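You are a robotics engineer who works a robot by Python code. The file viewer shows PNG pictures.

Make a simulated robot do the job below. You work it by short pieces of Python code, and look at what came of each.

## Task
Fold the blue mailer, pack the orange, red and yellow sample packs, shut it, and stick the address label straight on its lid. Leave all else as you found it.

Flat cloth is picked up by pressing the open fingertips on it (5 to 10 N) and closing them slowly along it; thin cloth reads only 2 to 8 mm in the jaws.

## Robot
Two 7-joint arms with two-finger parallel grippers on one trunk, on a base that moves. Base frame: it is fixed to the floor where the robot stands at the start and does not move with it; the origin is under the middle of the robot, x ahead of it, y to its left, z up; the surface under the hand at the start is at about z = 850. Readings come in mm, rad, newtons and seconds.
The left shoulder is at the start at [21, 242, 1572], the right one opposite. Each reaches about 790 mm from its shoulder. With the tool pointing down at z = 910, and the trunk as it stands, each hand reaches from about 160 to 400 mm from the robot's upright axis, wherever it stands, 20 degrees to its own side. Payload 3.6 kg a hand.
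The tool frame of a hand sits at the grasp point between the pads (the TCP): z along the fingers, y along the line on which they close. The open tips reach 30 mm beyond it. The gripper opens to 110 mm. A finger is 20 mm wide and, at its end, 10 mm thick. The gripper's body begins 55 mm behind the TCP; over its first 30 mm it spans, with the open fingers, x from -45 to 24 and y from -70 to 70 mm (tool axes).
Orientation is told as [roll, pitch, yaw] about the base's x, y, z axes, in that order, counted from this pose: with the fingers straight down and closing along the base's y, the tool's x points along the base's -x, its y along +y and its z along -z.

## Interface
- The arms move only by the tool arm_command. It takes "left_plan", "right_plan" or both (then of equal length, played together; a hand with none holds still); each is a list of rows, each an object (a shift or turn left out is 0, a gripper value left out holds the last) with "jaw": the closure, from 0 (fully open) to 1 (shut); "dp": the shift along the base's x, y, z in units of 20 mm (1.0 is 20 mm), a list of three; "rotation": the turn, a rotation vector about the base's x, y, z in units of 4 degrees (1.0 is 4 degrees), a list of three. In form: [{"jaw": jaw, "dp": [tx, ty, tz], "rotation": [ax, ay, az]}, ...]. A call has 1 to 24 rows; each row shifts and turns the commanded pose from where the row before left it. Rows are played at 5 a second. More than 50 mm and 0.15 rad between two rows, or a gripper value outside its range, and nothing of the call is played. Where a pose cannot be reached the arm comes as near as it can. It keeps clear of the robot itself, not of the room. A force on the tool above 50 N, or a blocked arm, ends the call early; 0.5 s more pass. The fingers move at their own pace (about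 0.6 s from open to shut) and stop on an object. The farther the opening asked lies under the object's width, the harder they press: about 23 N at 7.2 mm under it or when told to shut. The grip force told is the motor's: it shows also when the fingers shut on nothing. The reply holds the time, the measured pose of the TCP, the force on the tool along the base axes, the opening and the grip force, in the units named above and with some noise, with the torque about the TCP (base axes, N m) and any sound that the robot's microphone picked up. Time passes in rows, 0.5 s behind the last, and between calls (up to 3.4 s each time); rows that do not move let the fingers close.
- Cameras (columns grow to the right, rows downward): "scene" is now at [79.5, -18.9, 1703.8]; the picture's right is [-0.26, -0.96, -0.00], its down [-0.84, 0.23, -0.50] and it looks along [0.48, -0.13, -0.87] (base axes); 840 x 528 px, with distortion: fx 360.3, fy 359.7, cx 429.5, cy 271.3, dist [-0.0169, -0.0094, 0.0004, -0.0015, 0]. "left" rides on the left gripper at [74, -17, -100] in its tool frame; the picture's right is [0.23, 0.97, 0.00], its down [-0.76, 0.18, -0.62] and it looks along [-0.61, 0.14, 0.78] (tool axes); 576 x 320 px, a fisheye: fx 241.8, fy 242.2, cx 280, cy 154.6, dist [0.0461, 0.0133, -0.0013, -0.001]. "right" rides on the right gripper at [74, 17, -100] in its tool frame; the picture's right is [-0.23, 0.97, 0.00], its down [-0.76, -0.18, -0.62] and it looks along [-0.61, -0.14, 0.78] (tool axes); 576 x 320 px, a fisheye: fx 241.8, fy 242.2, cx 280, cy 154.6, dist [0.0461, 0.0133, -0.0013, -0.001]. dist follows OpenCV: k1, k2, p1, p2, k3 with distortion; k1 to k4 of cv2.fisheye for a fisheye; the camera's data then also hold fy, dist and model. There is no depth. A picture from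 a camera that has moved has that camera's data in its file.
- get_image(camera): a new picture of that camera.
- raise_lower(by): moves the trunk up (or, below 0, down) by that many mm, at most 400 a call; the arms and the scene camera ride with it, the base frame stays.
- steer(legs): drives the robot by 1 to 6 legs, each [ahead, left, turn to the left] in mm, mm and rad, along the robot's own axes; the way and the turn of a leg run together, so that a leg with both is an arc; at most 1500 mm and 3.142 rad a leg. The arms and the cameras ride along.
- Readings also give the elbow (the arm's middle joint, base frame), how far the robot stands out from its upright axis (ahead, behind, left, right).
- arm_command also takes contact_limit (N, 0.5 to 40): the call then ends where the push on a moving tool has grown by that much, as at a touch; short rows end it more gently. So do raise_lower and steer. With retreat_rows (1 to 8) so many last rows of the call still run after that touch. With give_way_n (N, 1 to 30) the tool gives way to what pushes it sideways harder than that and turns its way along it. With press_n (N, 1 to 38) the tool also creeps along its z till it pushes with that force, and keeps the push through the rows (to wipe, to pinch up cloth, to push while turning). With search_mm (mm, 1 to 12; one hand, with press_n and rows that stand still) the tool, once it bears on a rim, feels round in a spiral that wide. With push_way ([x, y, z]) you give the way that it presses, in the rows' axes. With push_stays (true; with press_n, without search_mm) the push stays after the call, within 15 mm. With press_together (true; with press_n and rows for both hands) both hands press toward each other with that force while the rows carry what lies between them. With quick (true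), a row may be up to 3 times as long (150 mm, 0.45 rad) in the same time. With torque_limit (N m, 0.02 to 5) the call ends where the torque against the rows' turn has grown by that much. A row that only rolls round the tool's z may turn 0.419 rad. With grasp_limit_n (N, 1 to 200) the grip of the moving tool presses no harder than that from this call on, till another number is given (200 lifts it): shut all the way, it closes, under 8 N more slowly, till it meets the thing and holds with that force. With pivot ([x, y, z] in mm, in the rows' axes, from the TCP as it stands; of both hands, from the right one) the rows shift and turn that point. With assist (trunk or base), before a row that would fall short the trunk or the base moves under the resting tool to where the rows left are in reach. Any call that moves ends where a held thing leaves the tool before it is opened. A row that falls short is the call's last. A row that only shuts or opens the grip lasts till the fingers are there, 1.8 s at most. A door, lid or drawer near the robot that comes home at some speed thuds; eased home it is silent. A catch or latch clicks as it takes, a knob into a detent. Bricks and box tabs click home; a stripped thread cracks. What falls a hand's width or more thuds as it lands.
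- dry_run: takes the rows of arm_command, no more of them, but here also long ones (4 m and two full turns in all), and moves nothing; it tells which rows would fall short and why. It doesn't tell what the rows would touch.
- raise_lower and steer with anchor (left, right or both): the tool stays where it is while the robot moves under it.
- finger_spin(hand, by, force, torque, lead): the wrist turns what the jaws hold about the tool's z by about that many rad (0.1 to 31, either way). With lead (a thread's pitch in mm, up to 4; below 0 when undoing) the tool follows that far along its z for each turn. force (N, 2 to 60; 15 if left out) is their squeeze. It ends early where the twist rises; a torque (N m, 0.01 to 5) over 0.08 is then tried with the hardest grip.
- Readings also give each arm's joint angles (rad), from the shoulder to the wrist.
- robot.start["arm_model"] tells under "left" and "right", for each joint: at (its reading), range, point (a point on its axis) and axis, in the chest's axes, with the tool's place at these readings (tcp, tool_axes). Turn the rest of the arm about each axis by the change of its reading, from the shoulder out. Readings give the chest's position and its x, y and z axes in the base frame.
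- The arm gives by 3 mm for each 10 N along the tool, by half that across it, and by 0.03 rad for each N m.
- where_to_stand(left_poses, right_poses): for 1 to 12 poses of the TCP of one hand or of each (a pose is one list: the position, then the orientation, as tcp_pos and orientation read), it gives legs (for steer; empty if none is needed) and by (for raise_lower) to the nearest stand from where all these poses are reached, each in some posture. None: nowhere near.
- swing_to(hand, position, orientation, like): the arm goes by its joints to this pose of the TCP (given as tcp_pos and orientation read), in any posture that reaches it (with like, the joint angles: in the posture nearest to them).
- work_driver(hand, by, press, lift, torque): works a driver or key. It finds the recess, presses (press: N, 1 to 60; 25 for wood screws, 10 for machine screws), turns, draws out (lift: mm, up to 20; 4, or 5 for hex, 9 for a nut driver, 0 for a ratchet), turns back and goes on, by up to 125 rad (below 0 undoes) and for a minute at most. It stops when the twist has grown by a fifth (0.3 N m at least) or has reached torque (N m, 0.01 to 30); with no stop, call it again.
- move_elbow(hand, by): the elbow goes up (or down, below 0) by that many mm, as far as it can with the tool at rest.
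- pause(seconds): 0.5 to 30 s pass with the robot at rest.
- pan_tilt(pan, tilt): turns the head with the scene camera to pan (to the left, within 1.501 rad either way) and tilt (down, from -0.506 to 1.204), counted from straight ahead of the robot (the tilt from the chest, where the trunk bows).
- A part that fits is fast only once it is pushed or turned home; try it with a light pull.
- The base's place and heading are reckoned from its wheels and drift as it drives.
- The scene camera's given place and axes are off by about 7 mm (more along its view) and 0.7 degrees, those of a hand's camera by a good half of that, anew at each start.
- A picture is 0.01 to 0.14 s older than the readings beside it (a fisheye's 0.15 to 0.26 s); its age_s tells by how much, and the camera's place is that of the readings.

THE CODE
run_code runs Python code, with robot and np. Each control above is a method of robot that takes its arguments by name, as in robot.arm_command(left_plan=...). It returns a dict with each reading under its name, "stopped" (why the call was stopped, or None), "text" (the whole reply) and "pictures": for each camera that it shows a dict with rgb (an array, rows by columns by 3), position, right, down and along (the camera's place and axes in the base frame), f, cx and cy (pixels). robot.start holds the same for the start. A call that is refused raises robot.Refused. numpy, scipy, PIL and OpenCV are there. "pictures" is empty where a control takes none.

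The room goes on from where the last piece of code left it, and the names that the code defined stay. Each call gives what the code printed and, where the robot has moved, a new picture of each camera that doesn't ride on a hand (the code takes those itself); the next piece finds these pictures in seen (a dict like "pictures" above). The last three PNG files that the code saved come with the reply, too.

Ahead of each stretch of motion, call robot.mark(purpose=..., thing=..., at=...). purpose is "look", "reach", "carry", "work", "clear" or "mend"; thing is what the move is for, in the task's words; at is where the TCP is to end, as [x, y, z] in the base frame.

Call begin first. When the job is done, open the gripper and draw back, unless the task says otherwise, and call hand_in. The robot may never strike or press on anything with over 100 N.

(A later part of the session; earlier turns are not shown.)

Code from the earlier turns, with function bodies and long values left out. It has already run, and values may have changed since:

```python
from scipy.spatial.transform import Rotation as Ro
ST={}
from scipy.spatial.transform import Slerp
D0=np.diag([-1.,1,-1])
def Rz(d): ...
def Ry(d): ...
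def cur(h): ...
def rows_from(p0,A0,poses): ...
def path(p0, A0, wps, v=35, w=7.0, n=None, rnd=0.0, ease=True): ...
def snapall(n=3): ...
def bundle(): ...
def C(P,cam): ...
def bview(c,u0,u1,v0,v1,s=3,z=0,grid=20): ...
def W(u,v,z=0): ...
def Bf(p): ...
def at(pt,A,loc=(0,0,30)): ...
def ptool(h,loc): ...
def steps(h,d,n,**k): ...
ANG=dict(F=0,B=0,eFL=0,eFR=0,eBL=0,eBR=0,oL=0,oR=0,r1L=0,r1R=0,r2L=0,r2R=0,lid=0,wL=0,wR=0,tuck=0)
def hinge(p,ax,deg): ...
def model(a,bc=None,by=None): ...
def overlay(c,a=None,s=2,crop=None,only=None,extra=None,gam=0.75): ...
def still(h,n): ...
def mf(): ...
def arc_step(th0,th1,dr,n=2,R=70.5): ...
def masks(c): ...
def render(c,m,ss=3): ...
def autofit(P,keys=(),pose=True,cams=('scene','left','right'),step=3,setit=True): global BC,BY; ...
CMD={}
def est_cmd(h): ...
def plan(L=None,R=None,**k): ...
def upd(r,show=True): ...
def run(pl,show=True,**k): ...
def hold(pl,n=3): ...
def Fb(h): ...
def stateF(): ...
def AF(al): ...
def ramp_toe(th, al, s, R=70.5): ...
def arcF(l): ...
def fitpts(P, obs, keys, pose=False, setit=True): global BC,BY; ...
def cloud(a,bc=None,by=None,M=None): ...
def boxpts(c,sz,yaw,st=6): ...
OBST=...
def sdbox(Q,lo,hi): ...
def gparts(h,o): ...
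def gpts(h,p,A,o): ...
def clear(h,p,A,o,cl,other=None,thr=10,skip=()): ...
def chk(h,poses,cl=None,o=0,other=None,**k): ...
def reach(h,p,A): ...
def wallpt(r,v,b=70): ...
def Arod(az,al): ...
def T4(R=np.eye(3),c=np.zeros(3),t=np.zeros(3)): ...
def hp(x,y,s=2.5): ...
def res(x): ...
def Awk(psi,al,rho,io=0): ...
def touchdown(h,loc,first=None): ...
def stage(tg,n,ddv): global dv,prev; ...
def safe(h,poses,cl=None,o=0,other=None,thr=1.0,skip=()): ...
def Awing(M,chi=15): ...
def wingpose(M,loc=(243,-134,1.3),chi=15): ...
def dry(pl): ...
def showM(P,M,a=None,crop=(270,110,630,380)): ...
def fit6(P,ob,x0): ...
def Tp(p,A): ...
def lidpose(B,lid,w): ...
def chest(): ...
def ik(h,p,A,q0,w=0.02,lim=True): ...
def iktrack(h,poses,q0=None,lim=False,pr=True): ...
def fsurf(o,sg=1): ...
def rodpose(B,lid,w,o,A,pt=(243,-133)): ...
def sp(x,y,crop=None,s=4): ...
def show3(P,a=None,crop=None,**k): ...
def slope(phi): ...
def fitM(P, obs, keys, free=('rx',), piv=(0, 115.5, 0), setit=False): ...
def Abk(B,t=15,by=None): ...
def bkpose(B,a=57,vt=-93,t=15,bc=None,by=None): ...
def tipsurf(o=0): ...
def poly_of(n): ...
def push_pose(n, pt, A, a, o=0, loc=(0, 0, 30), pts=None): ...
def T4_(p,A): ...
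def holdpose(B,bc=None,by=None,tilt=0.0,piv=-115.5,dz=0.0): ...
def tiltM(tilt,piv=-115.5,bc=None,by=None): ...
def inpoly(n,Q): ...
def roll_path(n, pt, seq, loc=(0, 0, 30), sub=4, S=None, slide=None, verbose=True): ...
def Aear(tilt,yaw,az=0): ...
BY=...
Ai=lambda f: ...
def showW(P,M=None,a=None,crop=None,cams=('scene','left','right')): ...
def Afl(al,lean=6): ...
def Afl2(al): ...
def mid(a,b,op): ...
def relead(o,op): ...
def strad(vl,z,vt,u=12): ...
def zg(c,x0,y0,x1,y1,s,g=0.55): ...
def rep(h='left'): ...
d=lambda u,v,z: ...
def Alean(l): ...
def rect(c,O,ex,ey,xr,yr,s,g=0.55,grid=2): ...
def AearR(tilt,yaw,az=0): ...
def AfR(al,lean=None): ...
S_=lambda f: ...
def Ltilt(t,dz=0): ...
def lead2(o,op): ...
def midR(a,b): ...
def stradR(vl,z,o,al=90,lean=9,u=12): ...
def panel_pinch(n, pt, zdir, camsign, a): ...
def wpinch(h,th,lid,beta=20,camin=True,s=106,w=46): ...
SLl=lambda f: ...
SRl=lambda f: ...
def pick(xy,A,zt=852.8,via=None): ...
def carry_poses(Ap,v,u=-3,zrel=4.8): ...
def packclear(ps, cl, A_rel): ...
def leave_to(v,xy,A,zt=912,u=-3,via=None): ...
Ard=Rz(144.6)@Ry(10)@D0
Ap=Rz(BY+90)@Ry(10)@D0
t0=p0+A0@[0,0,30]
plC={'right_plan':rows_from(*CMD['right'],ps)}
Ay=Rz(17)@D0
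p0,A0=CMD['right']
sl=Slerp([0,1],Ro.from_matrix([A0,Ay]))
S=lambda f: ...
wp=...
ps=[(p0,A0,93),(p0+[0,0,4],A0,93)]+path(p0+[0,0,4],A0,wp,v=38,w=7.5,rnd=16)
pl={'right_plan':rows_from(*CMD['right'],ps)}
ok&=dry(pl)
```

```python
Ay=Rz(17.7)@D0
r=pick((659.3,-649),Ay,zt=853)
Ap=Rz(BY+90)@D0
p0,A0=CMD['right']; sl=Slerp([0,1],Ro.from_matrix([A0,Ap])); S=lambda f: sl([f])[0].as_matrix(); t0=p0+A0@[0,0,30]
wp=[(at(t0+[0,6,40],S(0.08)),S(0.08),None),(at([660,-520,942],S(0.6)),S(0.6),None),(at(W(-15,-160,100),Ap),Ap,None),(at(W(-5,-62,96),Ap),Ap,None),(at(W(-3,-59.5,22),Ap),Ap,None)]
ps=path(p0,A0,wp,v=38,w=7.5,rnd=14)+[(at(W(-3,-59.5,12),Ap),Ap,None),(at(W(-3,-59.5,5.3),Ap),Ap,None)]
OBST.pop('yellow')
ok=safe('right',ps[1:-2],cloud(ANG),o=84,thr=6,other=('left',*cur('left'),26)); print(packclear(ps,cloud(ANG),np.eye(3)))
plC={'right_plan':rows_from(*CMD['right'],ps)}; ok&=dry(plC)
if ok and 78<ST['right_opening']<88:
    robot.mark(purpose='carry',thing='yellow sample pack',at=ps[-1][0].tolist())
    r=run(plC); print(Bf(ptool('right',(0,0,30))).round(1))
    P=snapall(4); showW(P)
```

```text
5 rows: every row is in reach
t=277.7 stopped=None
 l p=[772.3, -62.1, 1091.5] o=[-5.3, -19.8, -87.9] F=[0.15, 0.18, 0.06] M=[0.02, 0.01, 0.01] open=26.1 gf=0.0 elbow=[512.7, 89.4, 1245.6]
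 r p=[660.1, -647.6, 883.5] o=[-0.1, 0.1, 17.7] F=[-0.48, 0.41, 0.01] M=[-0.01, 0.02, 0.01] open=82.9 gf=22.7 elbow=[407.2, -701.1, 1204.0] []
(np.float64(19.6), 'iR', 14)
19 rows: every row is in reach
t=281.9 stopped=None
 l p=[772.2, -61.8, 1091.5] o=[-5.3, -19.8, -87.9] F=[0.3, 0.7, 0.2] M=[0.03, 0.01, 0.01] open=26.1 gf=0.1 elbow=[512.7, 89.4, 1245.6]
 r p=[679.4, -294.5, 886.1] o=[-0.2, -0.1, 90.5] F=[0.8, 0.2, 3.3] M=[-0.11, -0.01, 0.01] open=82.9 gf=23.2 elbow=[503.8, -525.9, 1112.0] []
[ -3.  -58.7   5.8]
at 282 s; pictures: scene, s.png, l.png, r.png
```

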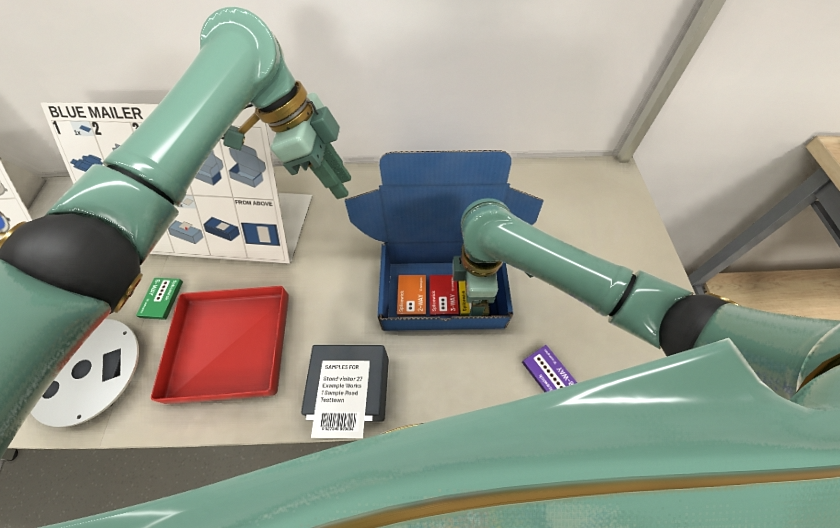

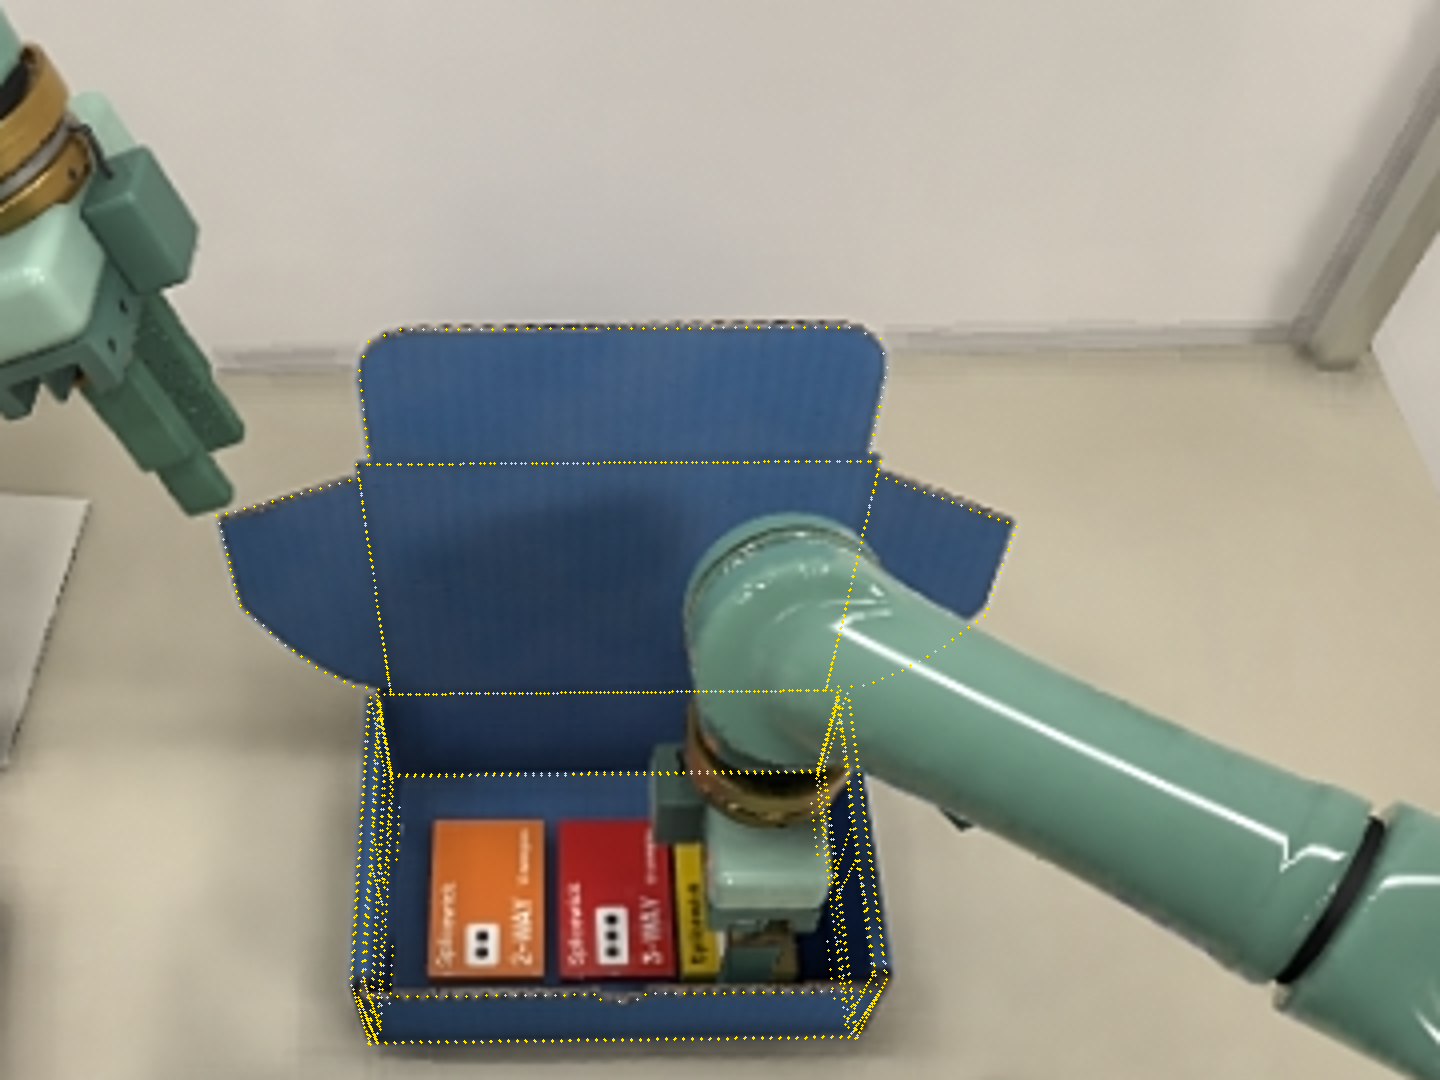

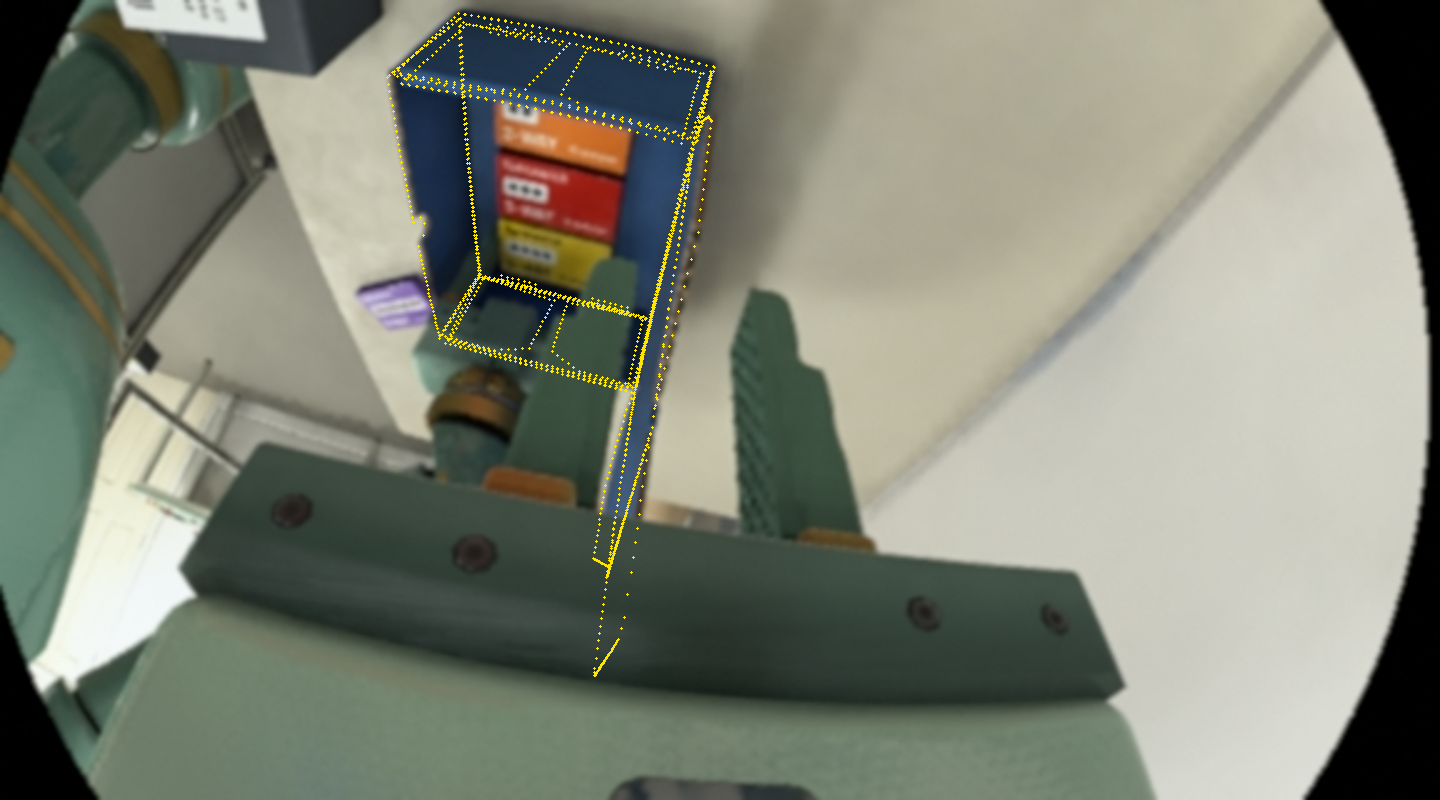

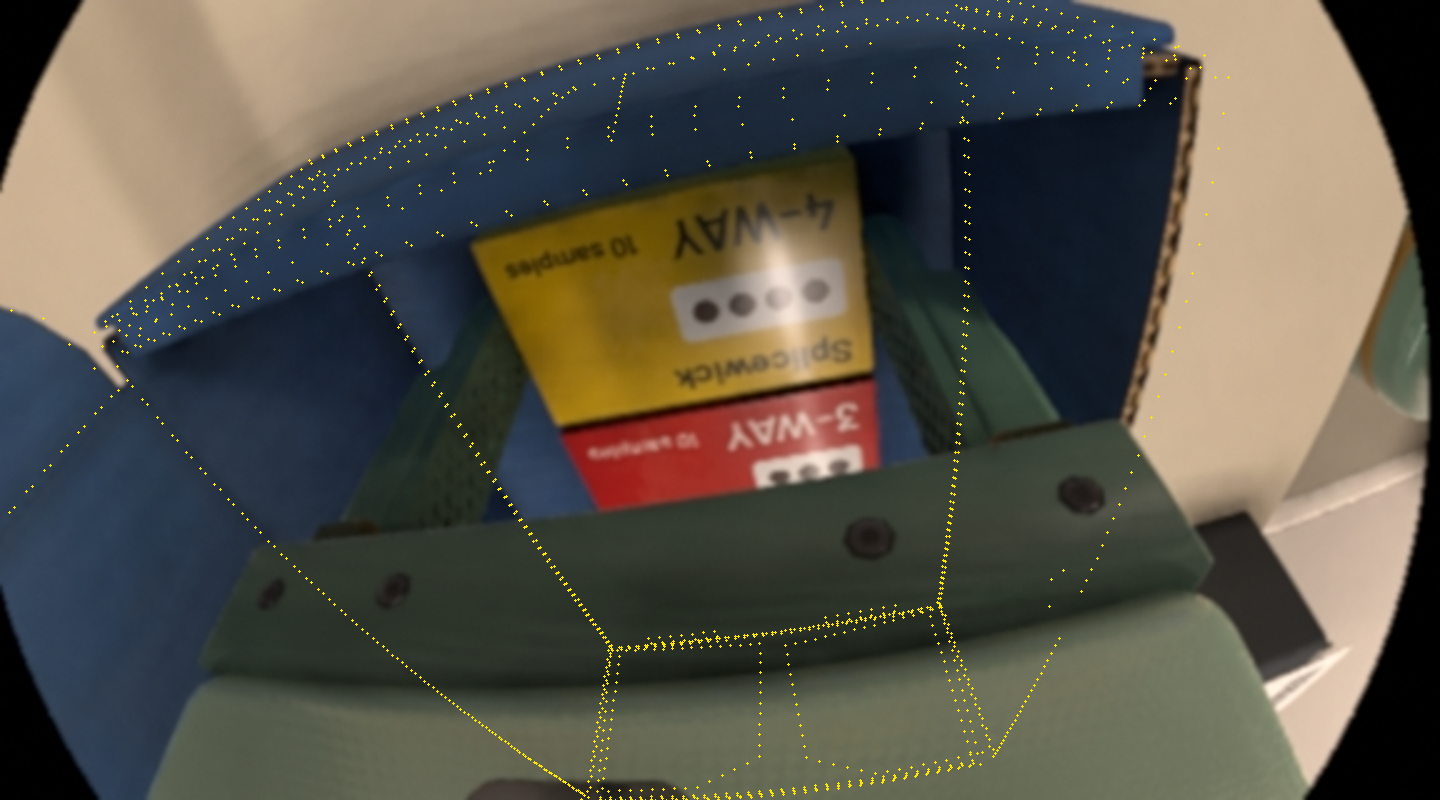

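```python
ANG['F']=88
def tpinch(t,lid,g=35,st=28,v=-70,camsign=1):
    b=np.radians(g); return panel_pinch('tuck',(289+st,v),(-np.sin(b),np.cos(b)),camsign,{'tuck':t,'lid':lid})
lid0=ANG['lid']
pt0,At0,_=tpinch(0,lid0); print('cam dir',At0[:,0].round(2),'z',At0[:,2].round(2))
pw,Aw,aa=wpinch('left',0,lid0,camin=False)
p0,A0=CMD['right']; sl=Slerp([0,1],Ro.from_matrix([A0,At0])); S=lambda f: sl([f])[0].as_matrix()
ptp=pt0-At0[:,2]*50
wp=[(p0+[0,0,60],A0,None),(at(W(-6,-66,110),S(0.1)),S(0.1),26),(at(W(-5,-122,250),S(0.85)),S(0.85),26),(ptp,At0,26)]
psR=[(p0,A0,93),(p0+[0,0,4],A0,93)]+path(p0+[0,0,4],A0,wp,v=32,w=7,rnd=16)
print([o for _,_,o in psR])
safe('right',psR[2:],cloud(ANG),o=93,thr=6,other=('left',pw,Aw,3))
plR={'right_plan':rows_from(*CMD['right'],psR)}; dry(plR)
ts=[tpinch(t,lid0) for t in np.linspace(0,112,8)]
for p,A,a in ts: print(round(a['tuck']),[x for x in clear('right',p,A,3,cloud(a),other=('left',pw,Aw,3),thr=12) if not x.endswith(tuple('/tuck %d'%k for k in range(-3,4)))],round(reach('right',p,A)))
q=iktrack('right',psR[::3]+[psR[-1]],pr=False)[-1]; iktrack('right',ts,q0=q)
dry({'right_plan':rows_from(*CMD['right'],psR[3::3]+[psR[-1]]+[(p,A,0) for p,A,_ in ts])})
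```

```text
cam dir [-0.07 -0.57 -0.82] z [-0.06  0.82 -0.57]
[93, 93, None, None, 26, 26, 26, 26, 26, 26, 26, 26, 26, 26, 26, 26, 26]
17 rows: every row is in reach
0 [] 460
16 [] 421
32 [] 390
48 [] 371
64 [] 368
80 [] 382
96 [] 410
112 [] 447
[ 0.43  0.6  -0.14  1.6   2.12 -1.82 -0.43] 0.0 0.0 [ 524. -578. 1147.]
[ 0.27  0.53 -0.    1.79  1.92 -1.73 -0.64] 0.0 0.0 [ 487. -572. 1122.]
[ 0.13  0.42  0.12  1.93  1.76 -1.64 -0.91] 0.0 0.0 [ 445. -554. 1096.]
[ 0.01  0.28  0.22  2.01  1.64 -1.53 -1.27] 0.0 0.0 [ 402. -526. 1077.]
[-0.08  0.13  0.3   2.02  1.62 -1.41 -1.71] 0.0 0.0 [ 365. -491. 1066.]
[-0.12 -0.    0.38  1.97  1.72 -1.36 -2.19] 0.0 0.0 [ 341. -456. 1063.]
[-0.1  -0.11  0.46  1.84  1.9  -1.4  -2.65] 0.0 0.0 [ 337. -426. 1063.]
[-0.04 -0.15  0.53  1.67  2.11 -1.53 -3.04] 0.0 0.0 [ 351. -409. 1064.]
14 rows: right hand would fall short: row 14 (row 14: the arm would meet the robot's body; short by 2.0 mm and 0.052 rad; another posture of the arm reaches the last pose; with assist the robot looks for a place from which the rows are in reach)
at 282 s; pictures: scene
```

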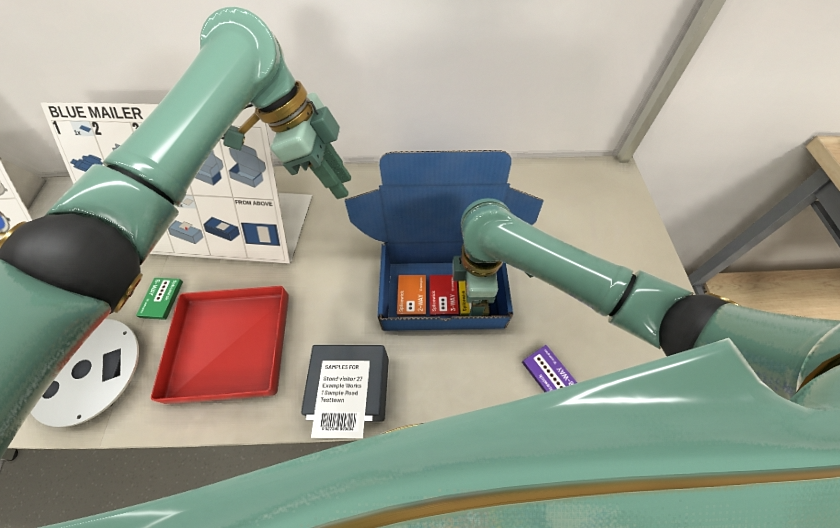

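```python
G=28
pt0,At0,_=tpinch(0,lid0,g=G,st=30)
sl=Slerp([0,1],Ro.from_matrix([A0,At0])); S=lambda f: sl([f])[0].as_matrix()
ptp=pt0-At0[:,2]*50
wp=[(p0+[0,0,60],A0,None),(at(W(-6,-66,110),S(0.1)),S(0.1),26),(at(W(-5,-124,248),S(0.85)),S(0.85),26),(ptp,At0,26)]
psR=[(p0,A0,93),(p0+[0,0,4],A0,93)]+path(p0+[0,0,4],A0,wp,v=32,w=7,rnd=16)
ok=safe('right',psR[2:],cloud(ANG),o=93,thr=6,other=('left',pw,Aw,3))
ts=[tpinch(t,lid0,g=G,st=30) for t in np.linspace(0,106,8)]
for p,A,a in ts[-3:]: print(round(a['tuck']),[x for x in clear('right',p,A,3,cloud(a),other=('left',pw,Aw,3),thr=12) if '/tuck' not in x])
ok&=dry({'right_plan':rows_from(*CMD['right'],psR[3::3]+[psR[-1]]+[(p,A,0) for p,A,_ in ts])})
psL=[(*CMD['left'],26)]*(len(psR)-4)+path(*CMD['left'],[(pw,Aw,26)],n=4)
pl={'right_plan':rows_from(*CMD['right'],psR),'left_plan':rows_from(*CMD['left'],psL)}
ok&=dry(pl)
if ok:
    robot.mark(purpose='clear',thing='yellow sample pack',at=psR[5][0].tolist())
    r=run({k:v[:2] for k,v in pl.items()},show=False)
    robot.mark(purpose='reach',thing='blue mailer tuck flap and left lid wing',at=pt0.tolist())
    r=run(hold({k:v[2:] for k,v in pl.items()},1))
    P=snapall(4); showW(P)
```

```text
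76 []
91 []
106 []
14 rows: every row is in reach
17 rows: every row is in reach
t=286.6 stopped=None
 l p=[771.5, -75.0, 1056.5] o=[-5.3, -19.8, -87.9] F=[-0.3, 0.4, -0.5] M=[0.03, 0.02, -0.01] open=26.1 gf=0.0 elbow=[510.0, 74.9, 1232.6]
 r p=[780.8, -375.5, 1135.2] o=[11.1, -61.7, 80.9] F=[-0.3, 0.6, -0.7] M=[-0.02, -0.02, 0.02] open=26.5 gf=0.0 elbow=[514.7, -616.1, 1165.8] []
at 287 s; pictures: scene, s.png, l.png, r.png
```

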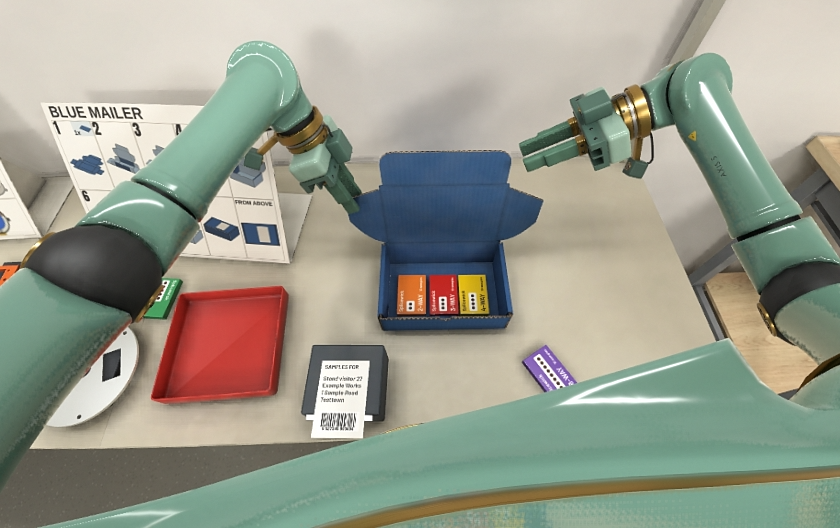

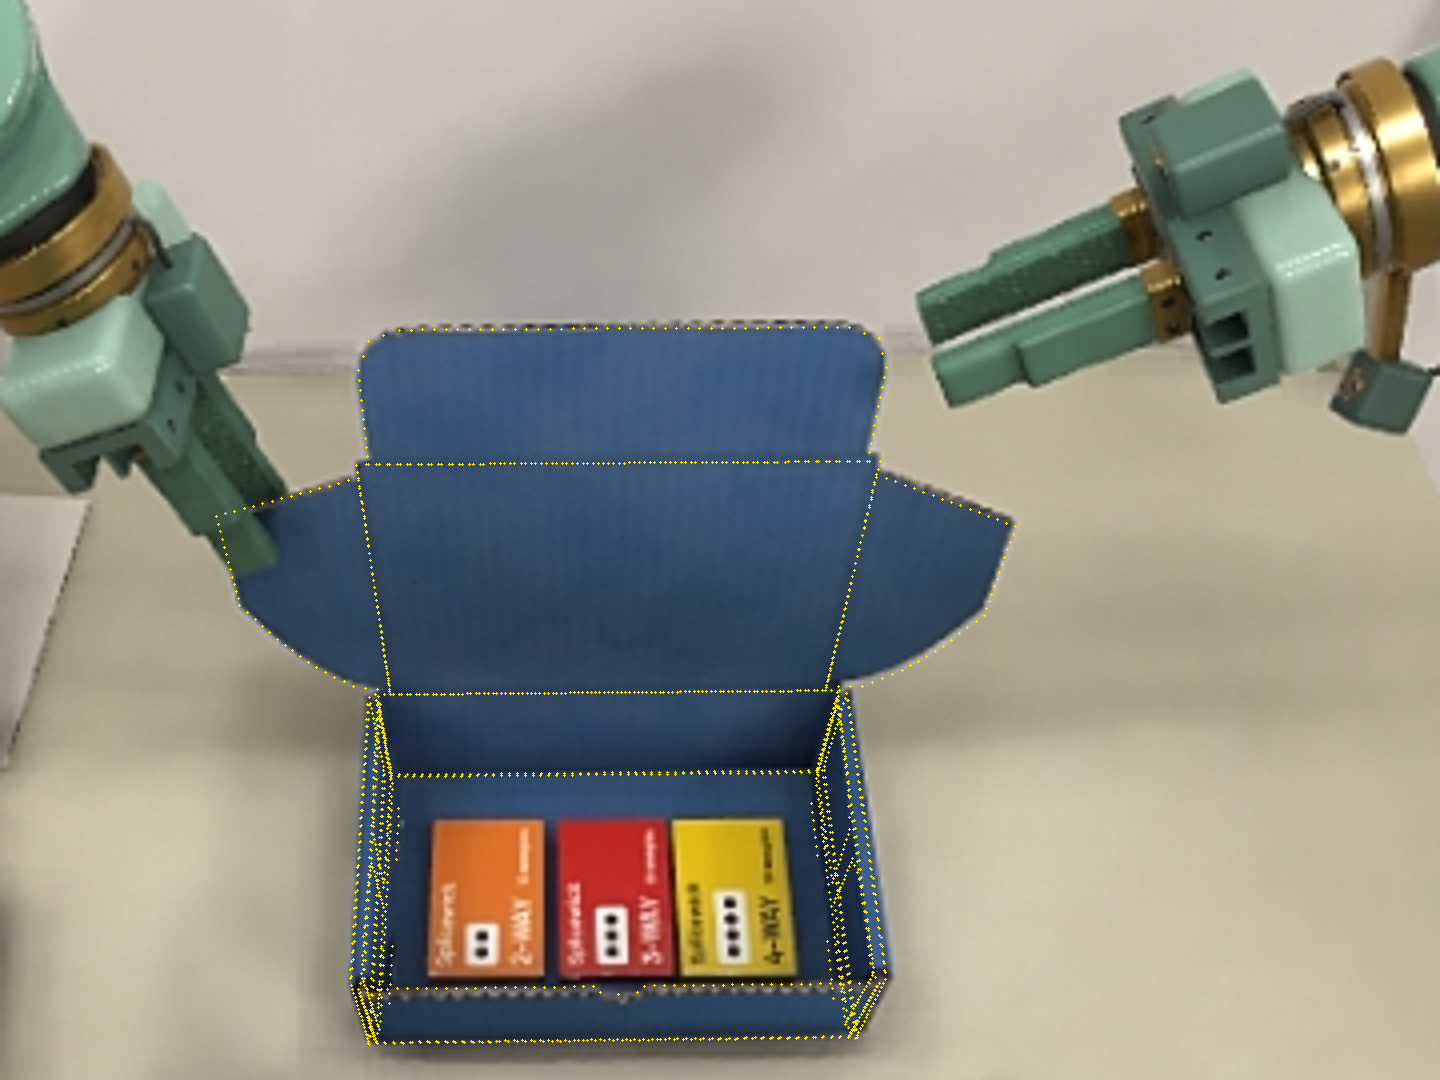

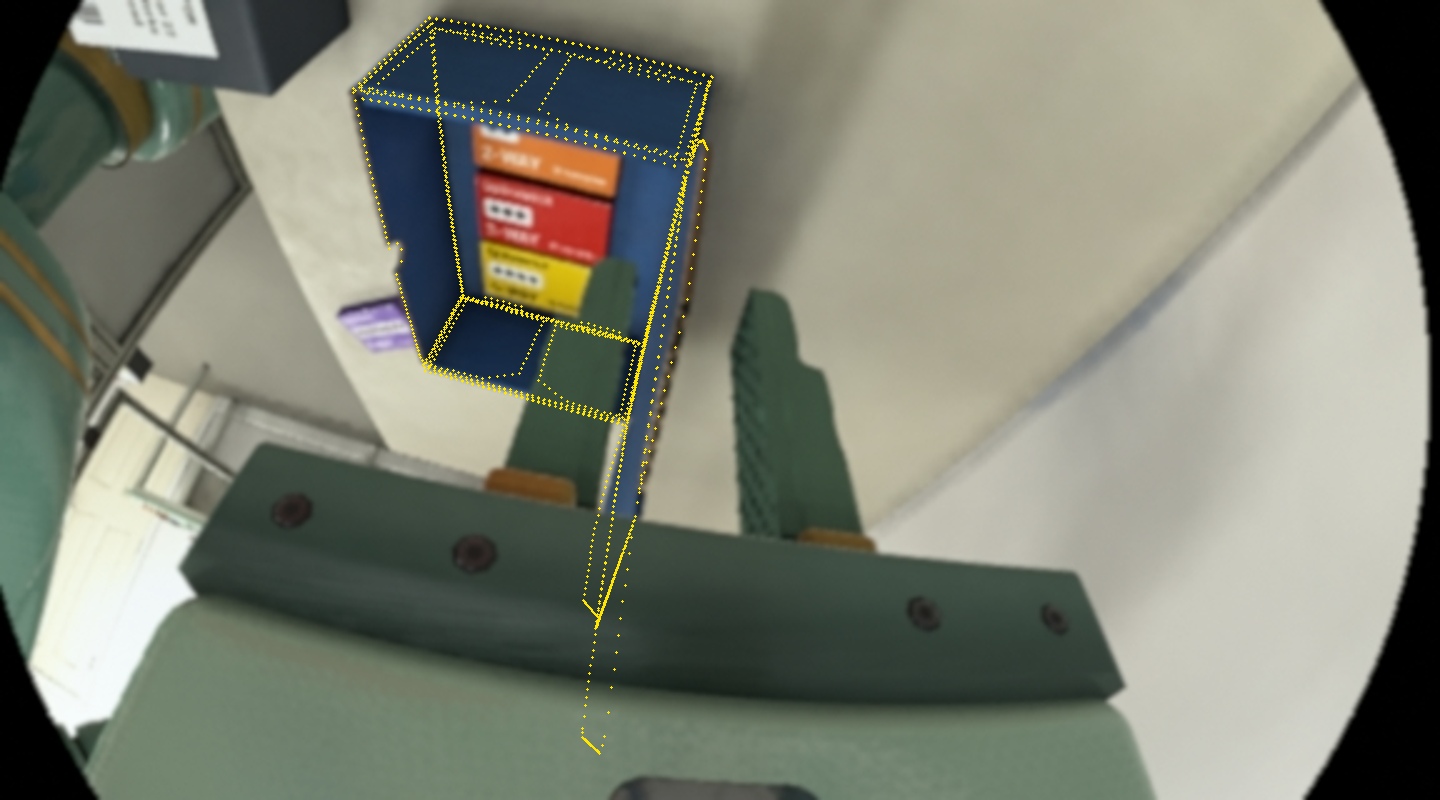

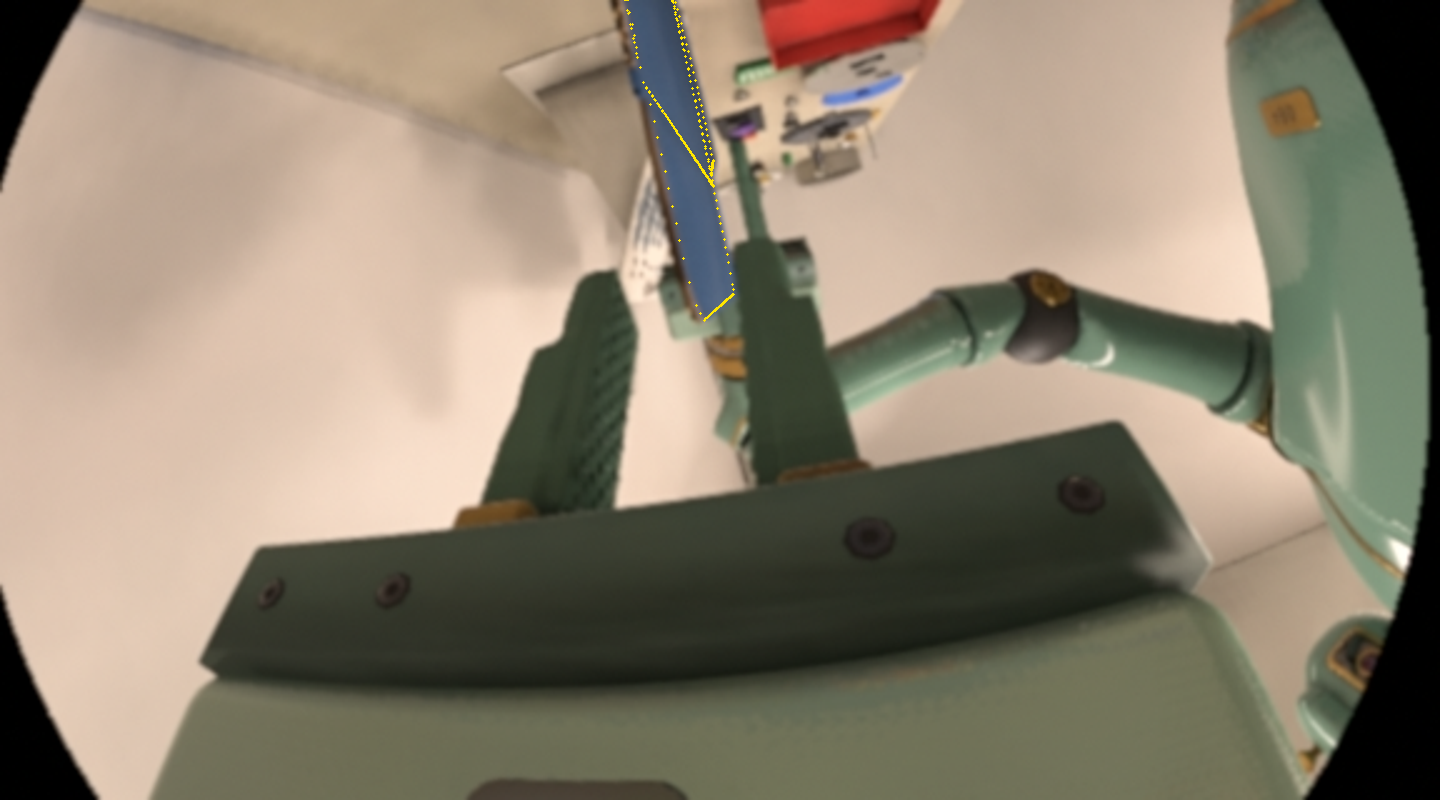

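```python
psR=path(*CMD['right'],[(pt0,At0,26)],n=4)
pl={'right_plan':rows_from(*CMD['right'],psR)+[{'jaw':1.0}],'left_plan':[{},{},{},{},{'jaw':1.0}]}
r=run(hold(pl,1)); print(ST['left_opening'],ST['right_opening'])
if not r['bad'] and 1.5<ST['left_opening']<4 and 1.5<ST['right_opening']<4:
    ts=[tpinch(t,lid0,g=G,st=30) for t in np.linspace(0,106,15)]
    robot.mark(purpose='work',thing='blue mailer tuck flap (crease)',at=ts[-1][0].tolist())
    r=run(hold({'right_plan':rows_from(*CMD['right'],[(p,A,None) for p,A,_ in ts[1:7]])},1))
    P=snapall(3); showW(P,a=ts[6][2])
```

```text
t=288.5 stopped=None
 l p=[771.7, -74.6, 1058.3] o=[-5.3, -19.9, -87.5] F=[-0.9, -2.4, 1.47] M=[0.02, -0.01, -0.03] open=1.9 gf=23.0 elbow=[513.7, 75.8, 1233.6]
 r p=[777.4, -331.9, 1110.1] o=[9.9, -61.7, 81.8] F=[0.99, 0.64, 1.01] M=[0.01, -0.01, -0.1] open=2.2 gf=23.5 elbow=[516.5, -586.2, 1146.7] []
1.9 2.2
t=290.1 stopped=None
 l p=[771.4, -74.4, 1058.5] o=[-4.8, -19.9, -87.7] F=[-0.9, -2.2, 2.1] M=[-0.01, -0.21, -0.04] open=2.1 gf=22.9 elbow=[509.1, 74.6, 1232.9]
 r p=[744.7, -331.6, 1100.0] o=[-60.6, -42.4, 140.5] F=[-0.3, 1.0, 2.8] M=[0.02, 0.17, -0.03] open=2.2 gf=22.9 elbow=[413.8, -546.5, 1083.2] []
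at 290 s; pictures: scene, s.png, l.png, r.png
```

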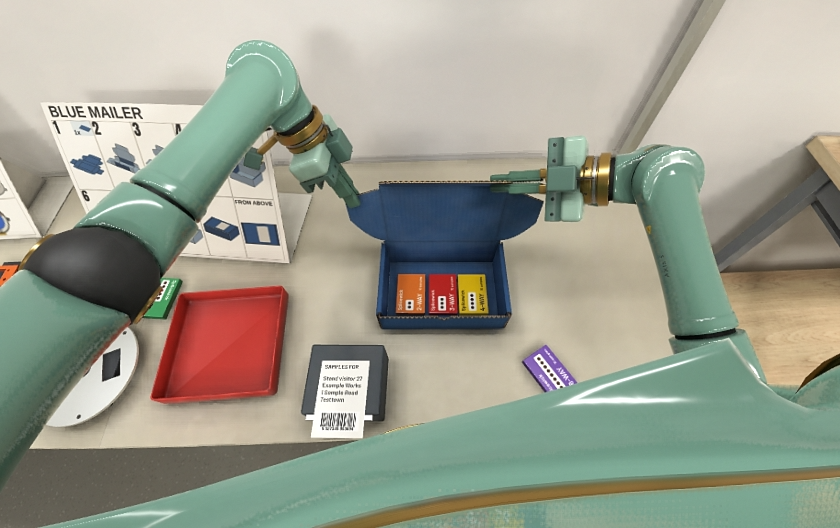

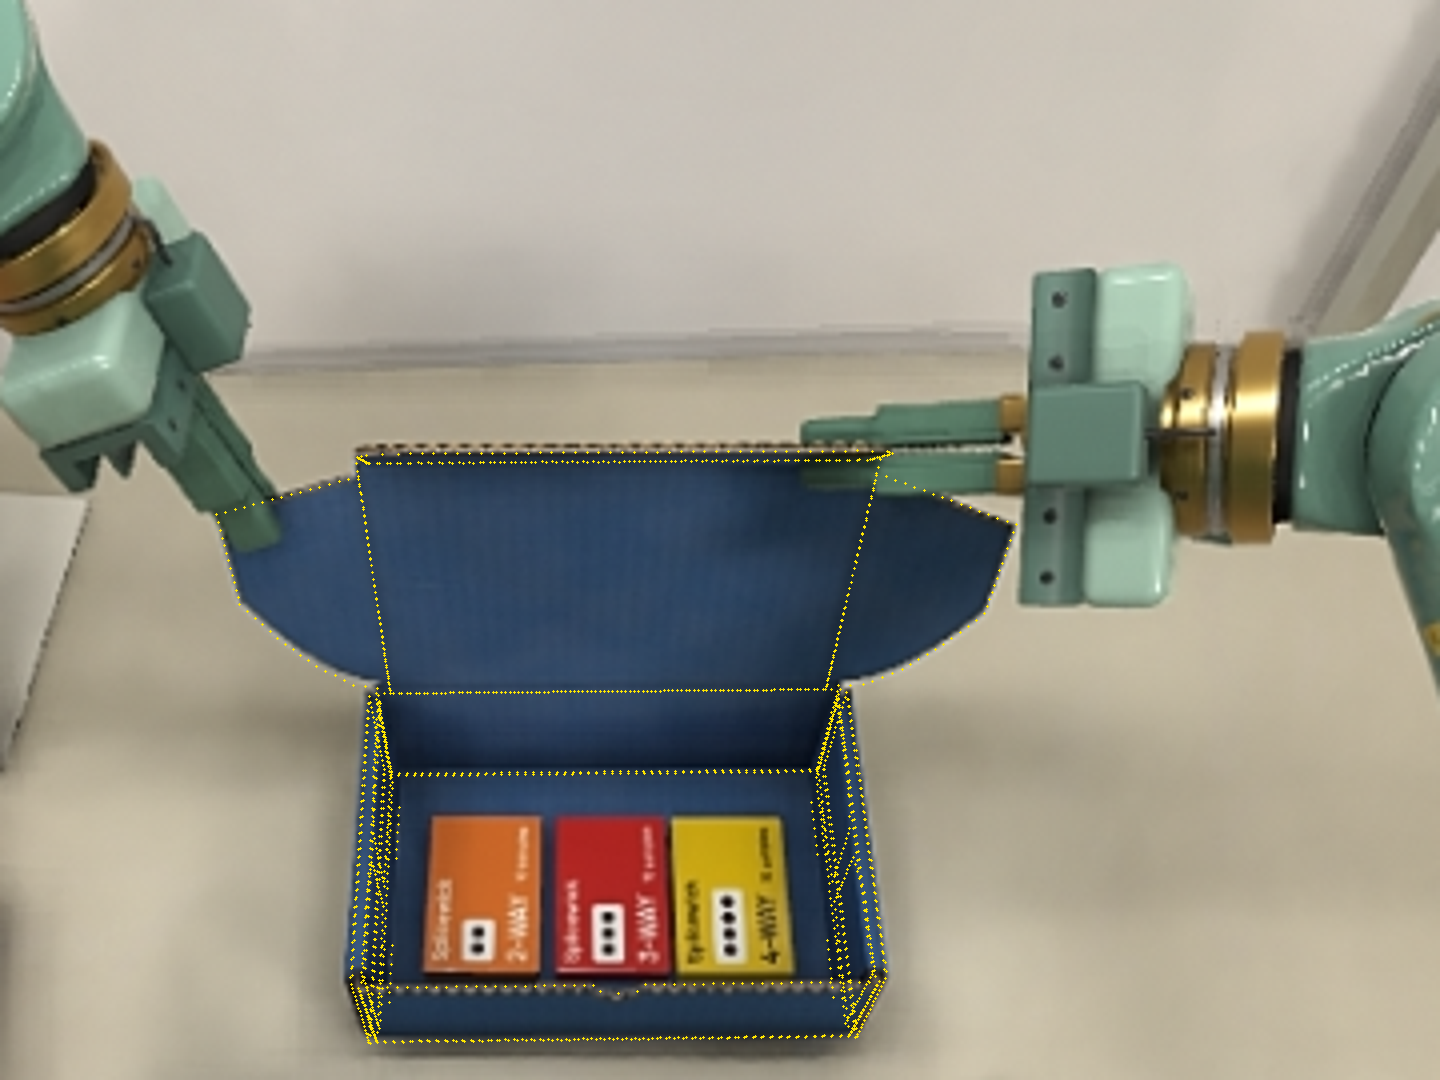

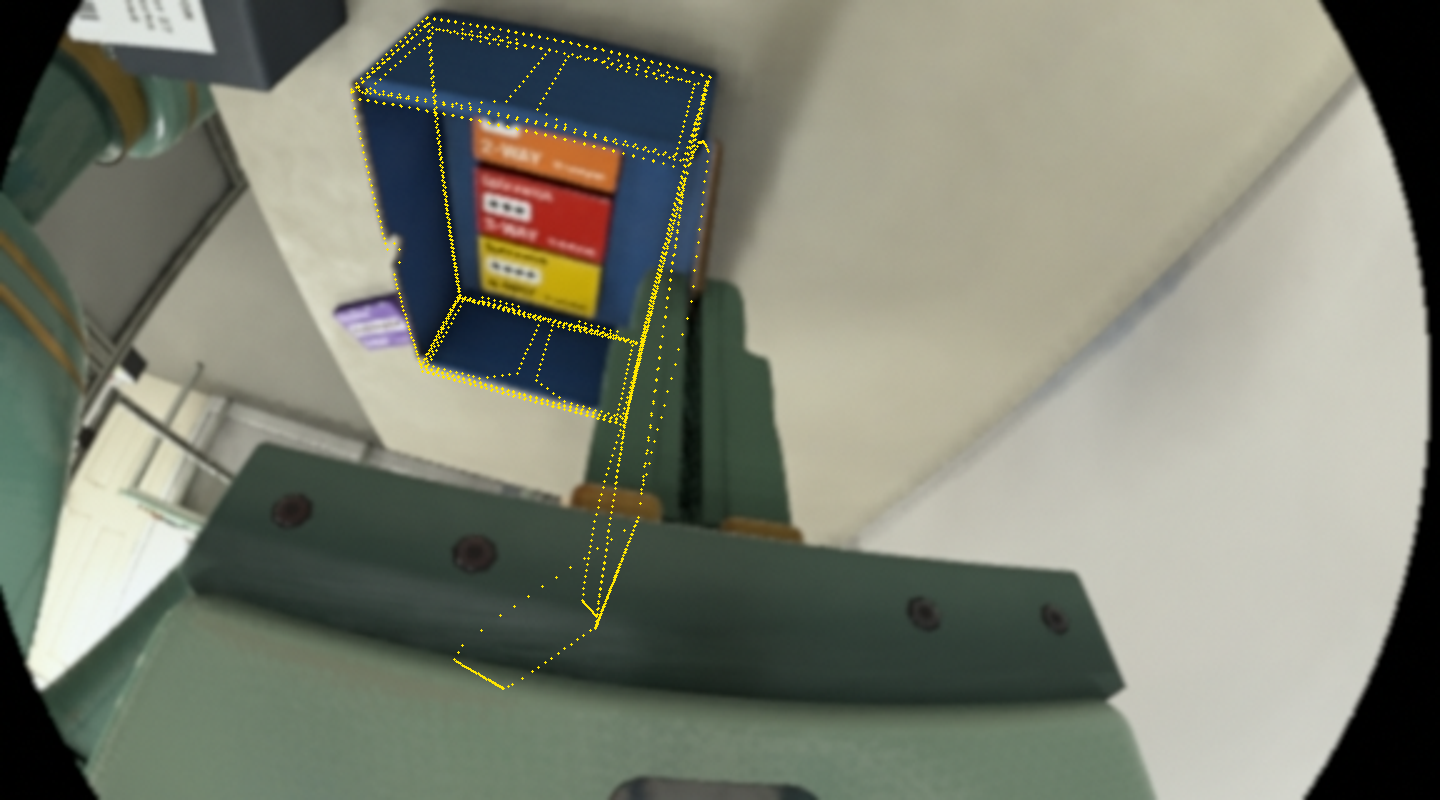

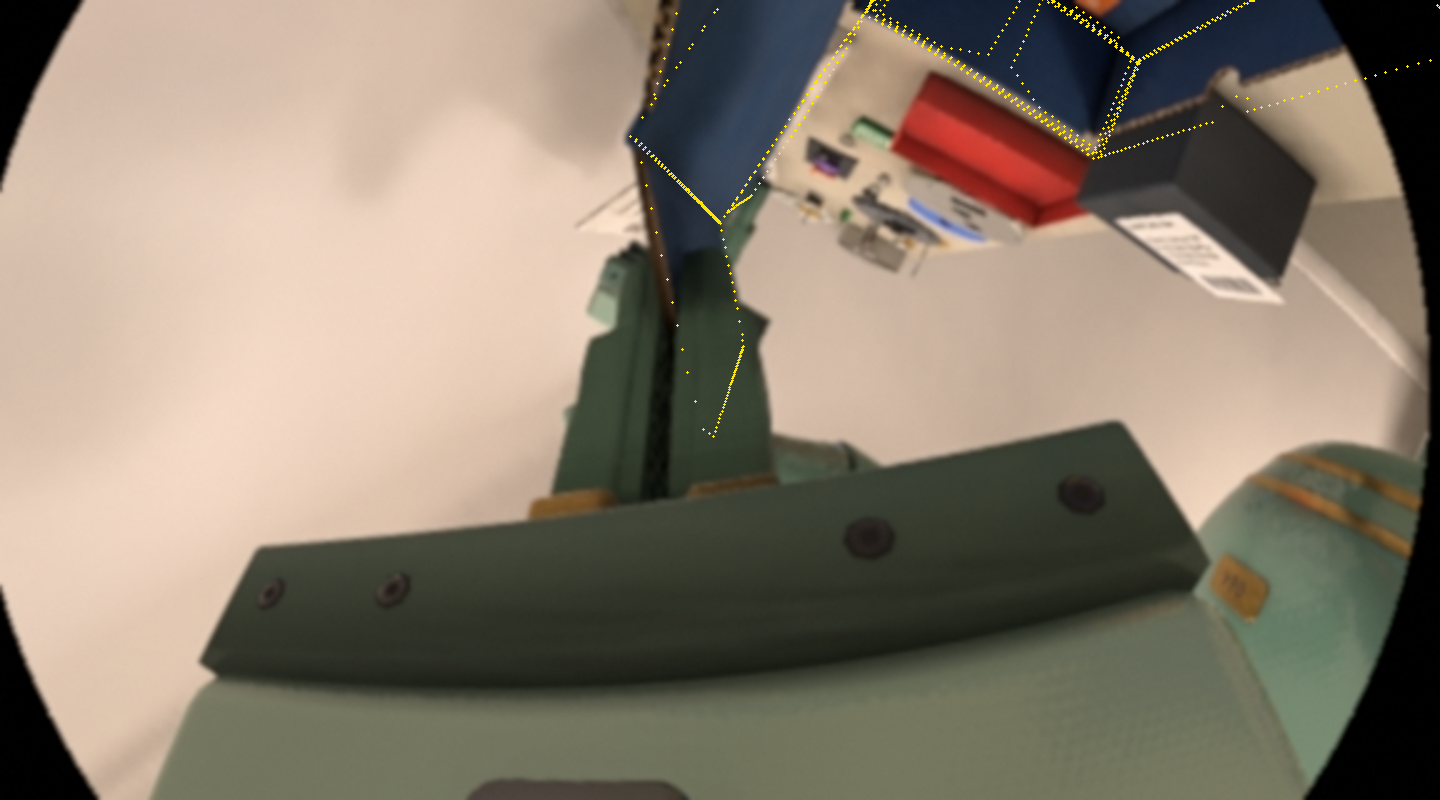

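```python
back=[tpinch(t,lid0,g=G,st=30) for t in np.linspace(106,57,8)][1:]
pe,Ae,ae=back[-1]
pwR,AwR,_=wpinch('right',ANG['wR'],lid0,camin=False)
sl=Slerp([0,1],Ro.from_matrix([Ae,AwR])); S=lambda f: sl([f])[0].as_matrix()
tr=path(pe,Ae,[(pe-Ae[:,2]*46,Ae,26),(at(W(58,-150,240),S(0.45)),S(0.45),26),(pwR-AwR[:,2]*36,AwR,26)],v=25,w=7,rnd=12)
ANG['tuck']=52
ok=safe('right',tr,cloud(ANG),o=26,thr=5,other=('left',*cur('left'),3))
allp=[(p,A,None) for p,A,_ in ts[7:]]+[(*ts[-1][:2],None)]+[(p,A,None) for p,A,_ in back[:-1]]+[(pe,Ae,26),(pe,Ae,26)]
pl1={'right_plan':rows_from(*CMD['right'],allp)}; pl2={'right_plan':rows_from(pe,Ae,tr)}
ok&=dry(pl1); ok&=dry({'right_plan':rows_from(*CMD['right'],allp[::2]+tr[::2]+[tr[-1]])})
if ok:
    r=run(pl1)
    if not r['bad']:
        robot.mark(purpose='reach',thing='blue mailer right lid wing',at=pwR.tolist())
        r=run(hold({'right_plan':rows_from(*CMD['right'],tr)},1))
    P=snapall(4); showW(P)
```

```text
17 rows: every row is in reach
18 rows: every row is in reach
t=293.6 stopped=None
 l p=[771.9, -74.0, 1057.1] o=[-5.2, -19.9, -87.5] F=[0.6, 0.6, 2.2] M=[-0.06, -0.11, 0.04] open=2.4 gf=23.1 elbow=[508.8, 74.8, 1234.3]
 r p=[738.7, -331.7, 1091.6] o=[-69.7, -33.1, 146.3] F=[0.4, -0.3, 0.0] M=[0.01, -0.02, -0.02] open=26.0 gf=0.1 elbow=[390.9, -527.8, 1075.2] []
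t=296.9 stopped=None
 l p=[771.9, -74.2, 1057.0] o=[-5.2, -19.9, -87.5] F=[0.6, 1.0, 3.1] M=[-0.05, -0.14, 0.04] open=2.4 gf=23.1 elbow=[508.7, 76.9, 1231.1]
 r p=[765.9, -408.0, 1090.9] o=[5.3, -19.0, 79.9] F=[-0.3, -0.1, -0.8] M=[0.05, 0.04, 0.03] open=26.0 gf=0.1 elbow=[540.3, -632.8, 1207.2] []
at 297 s; pictures: scene, s.png, l.png, r.png
```

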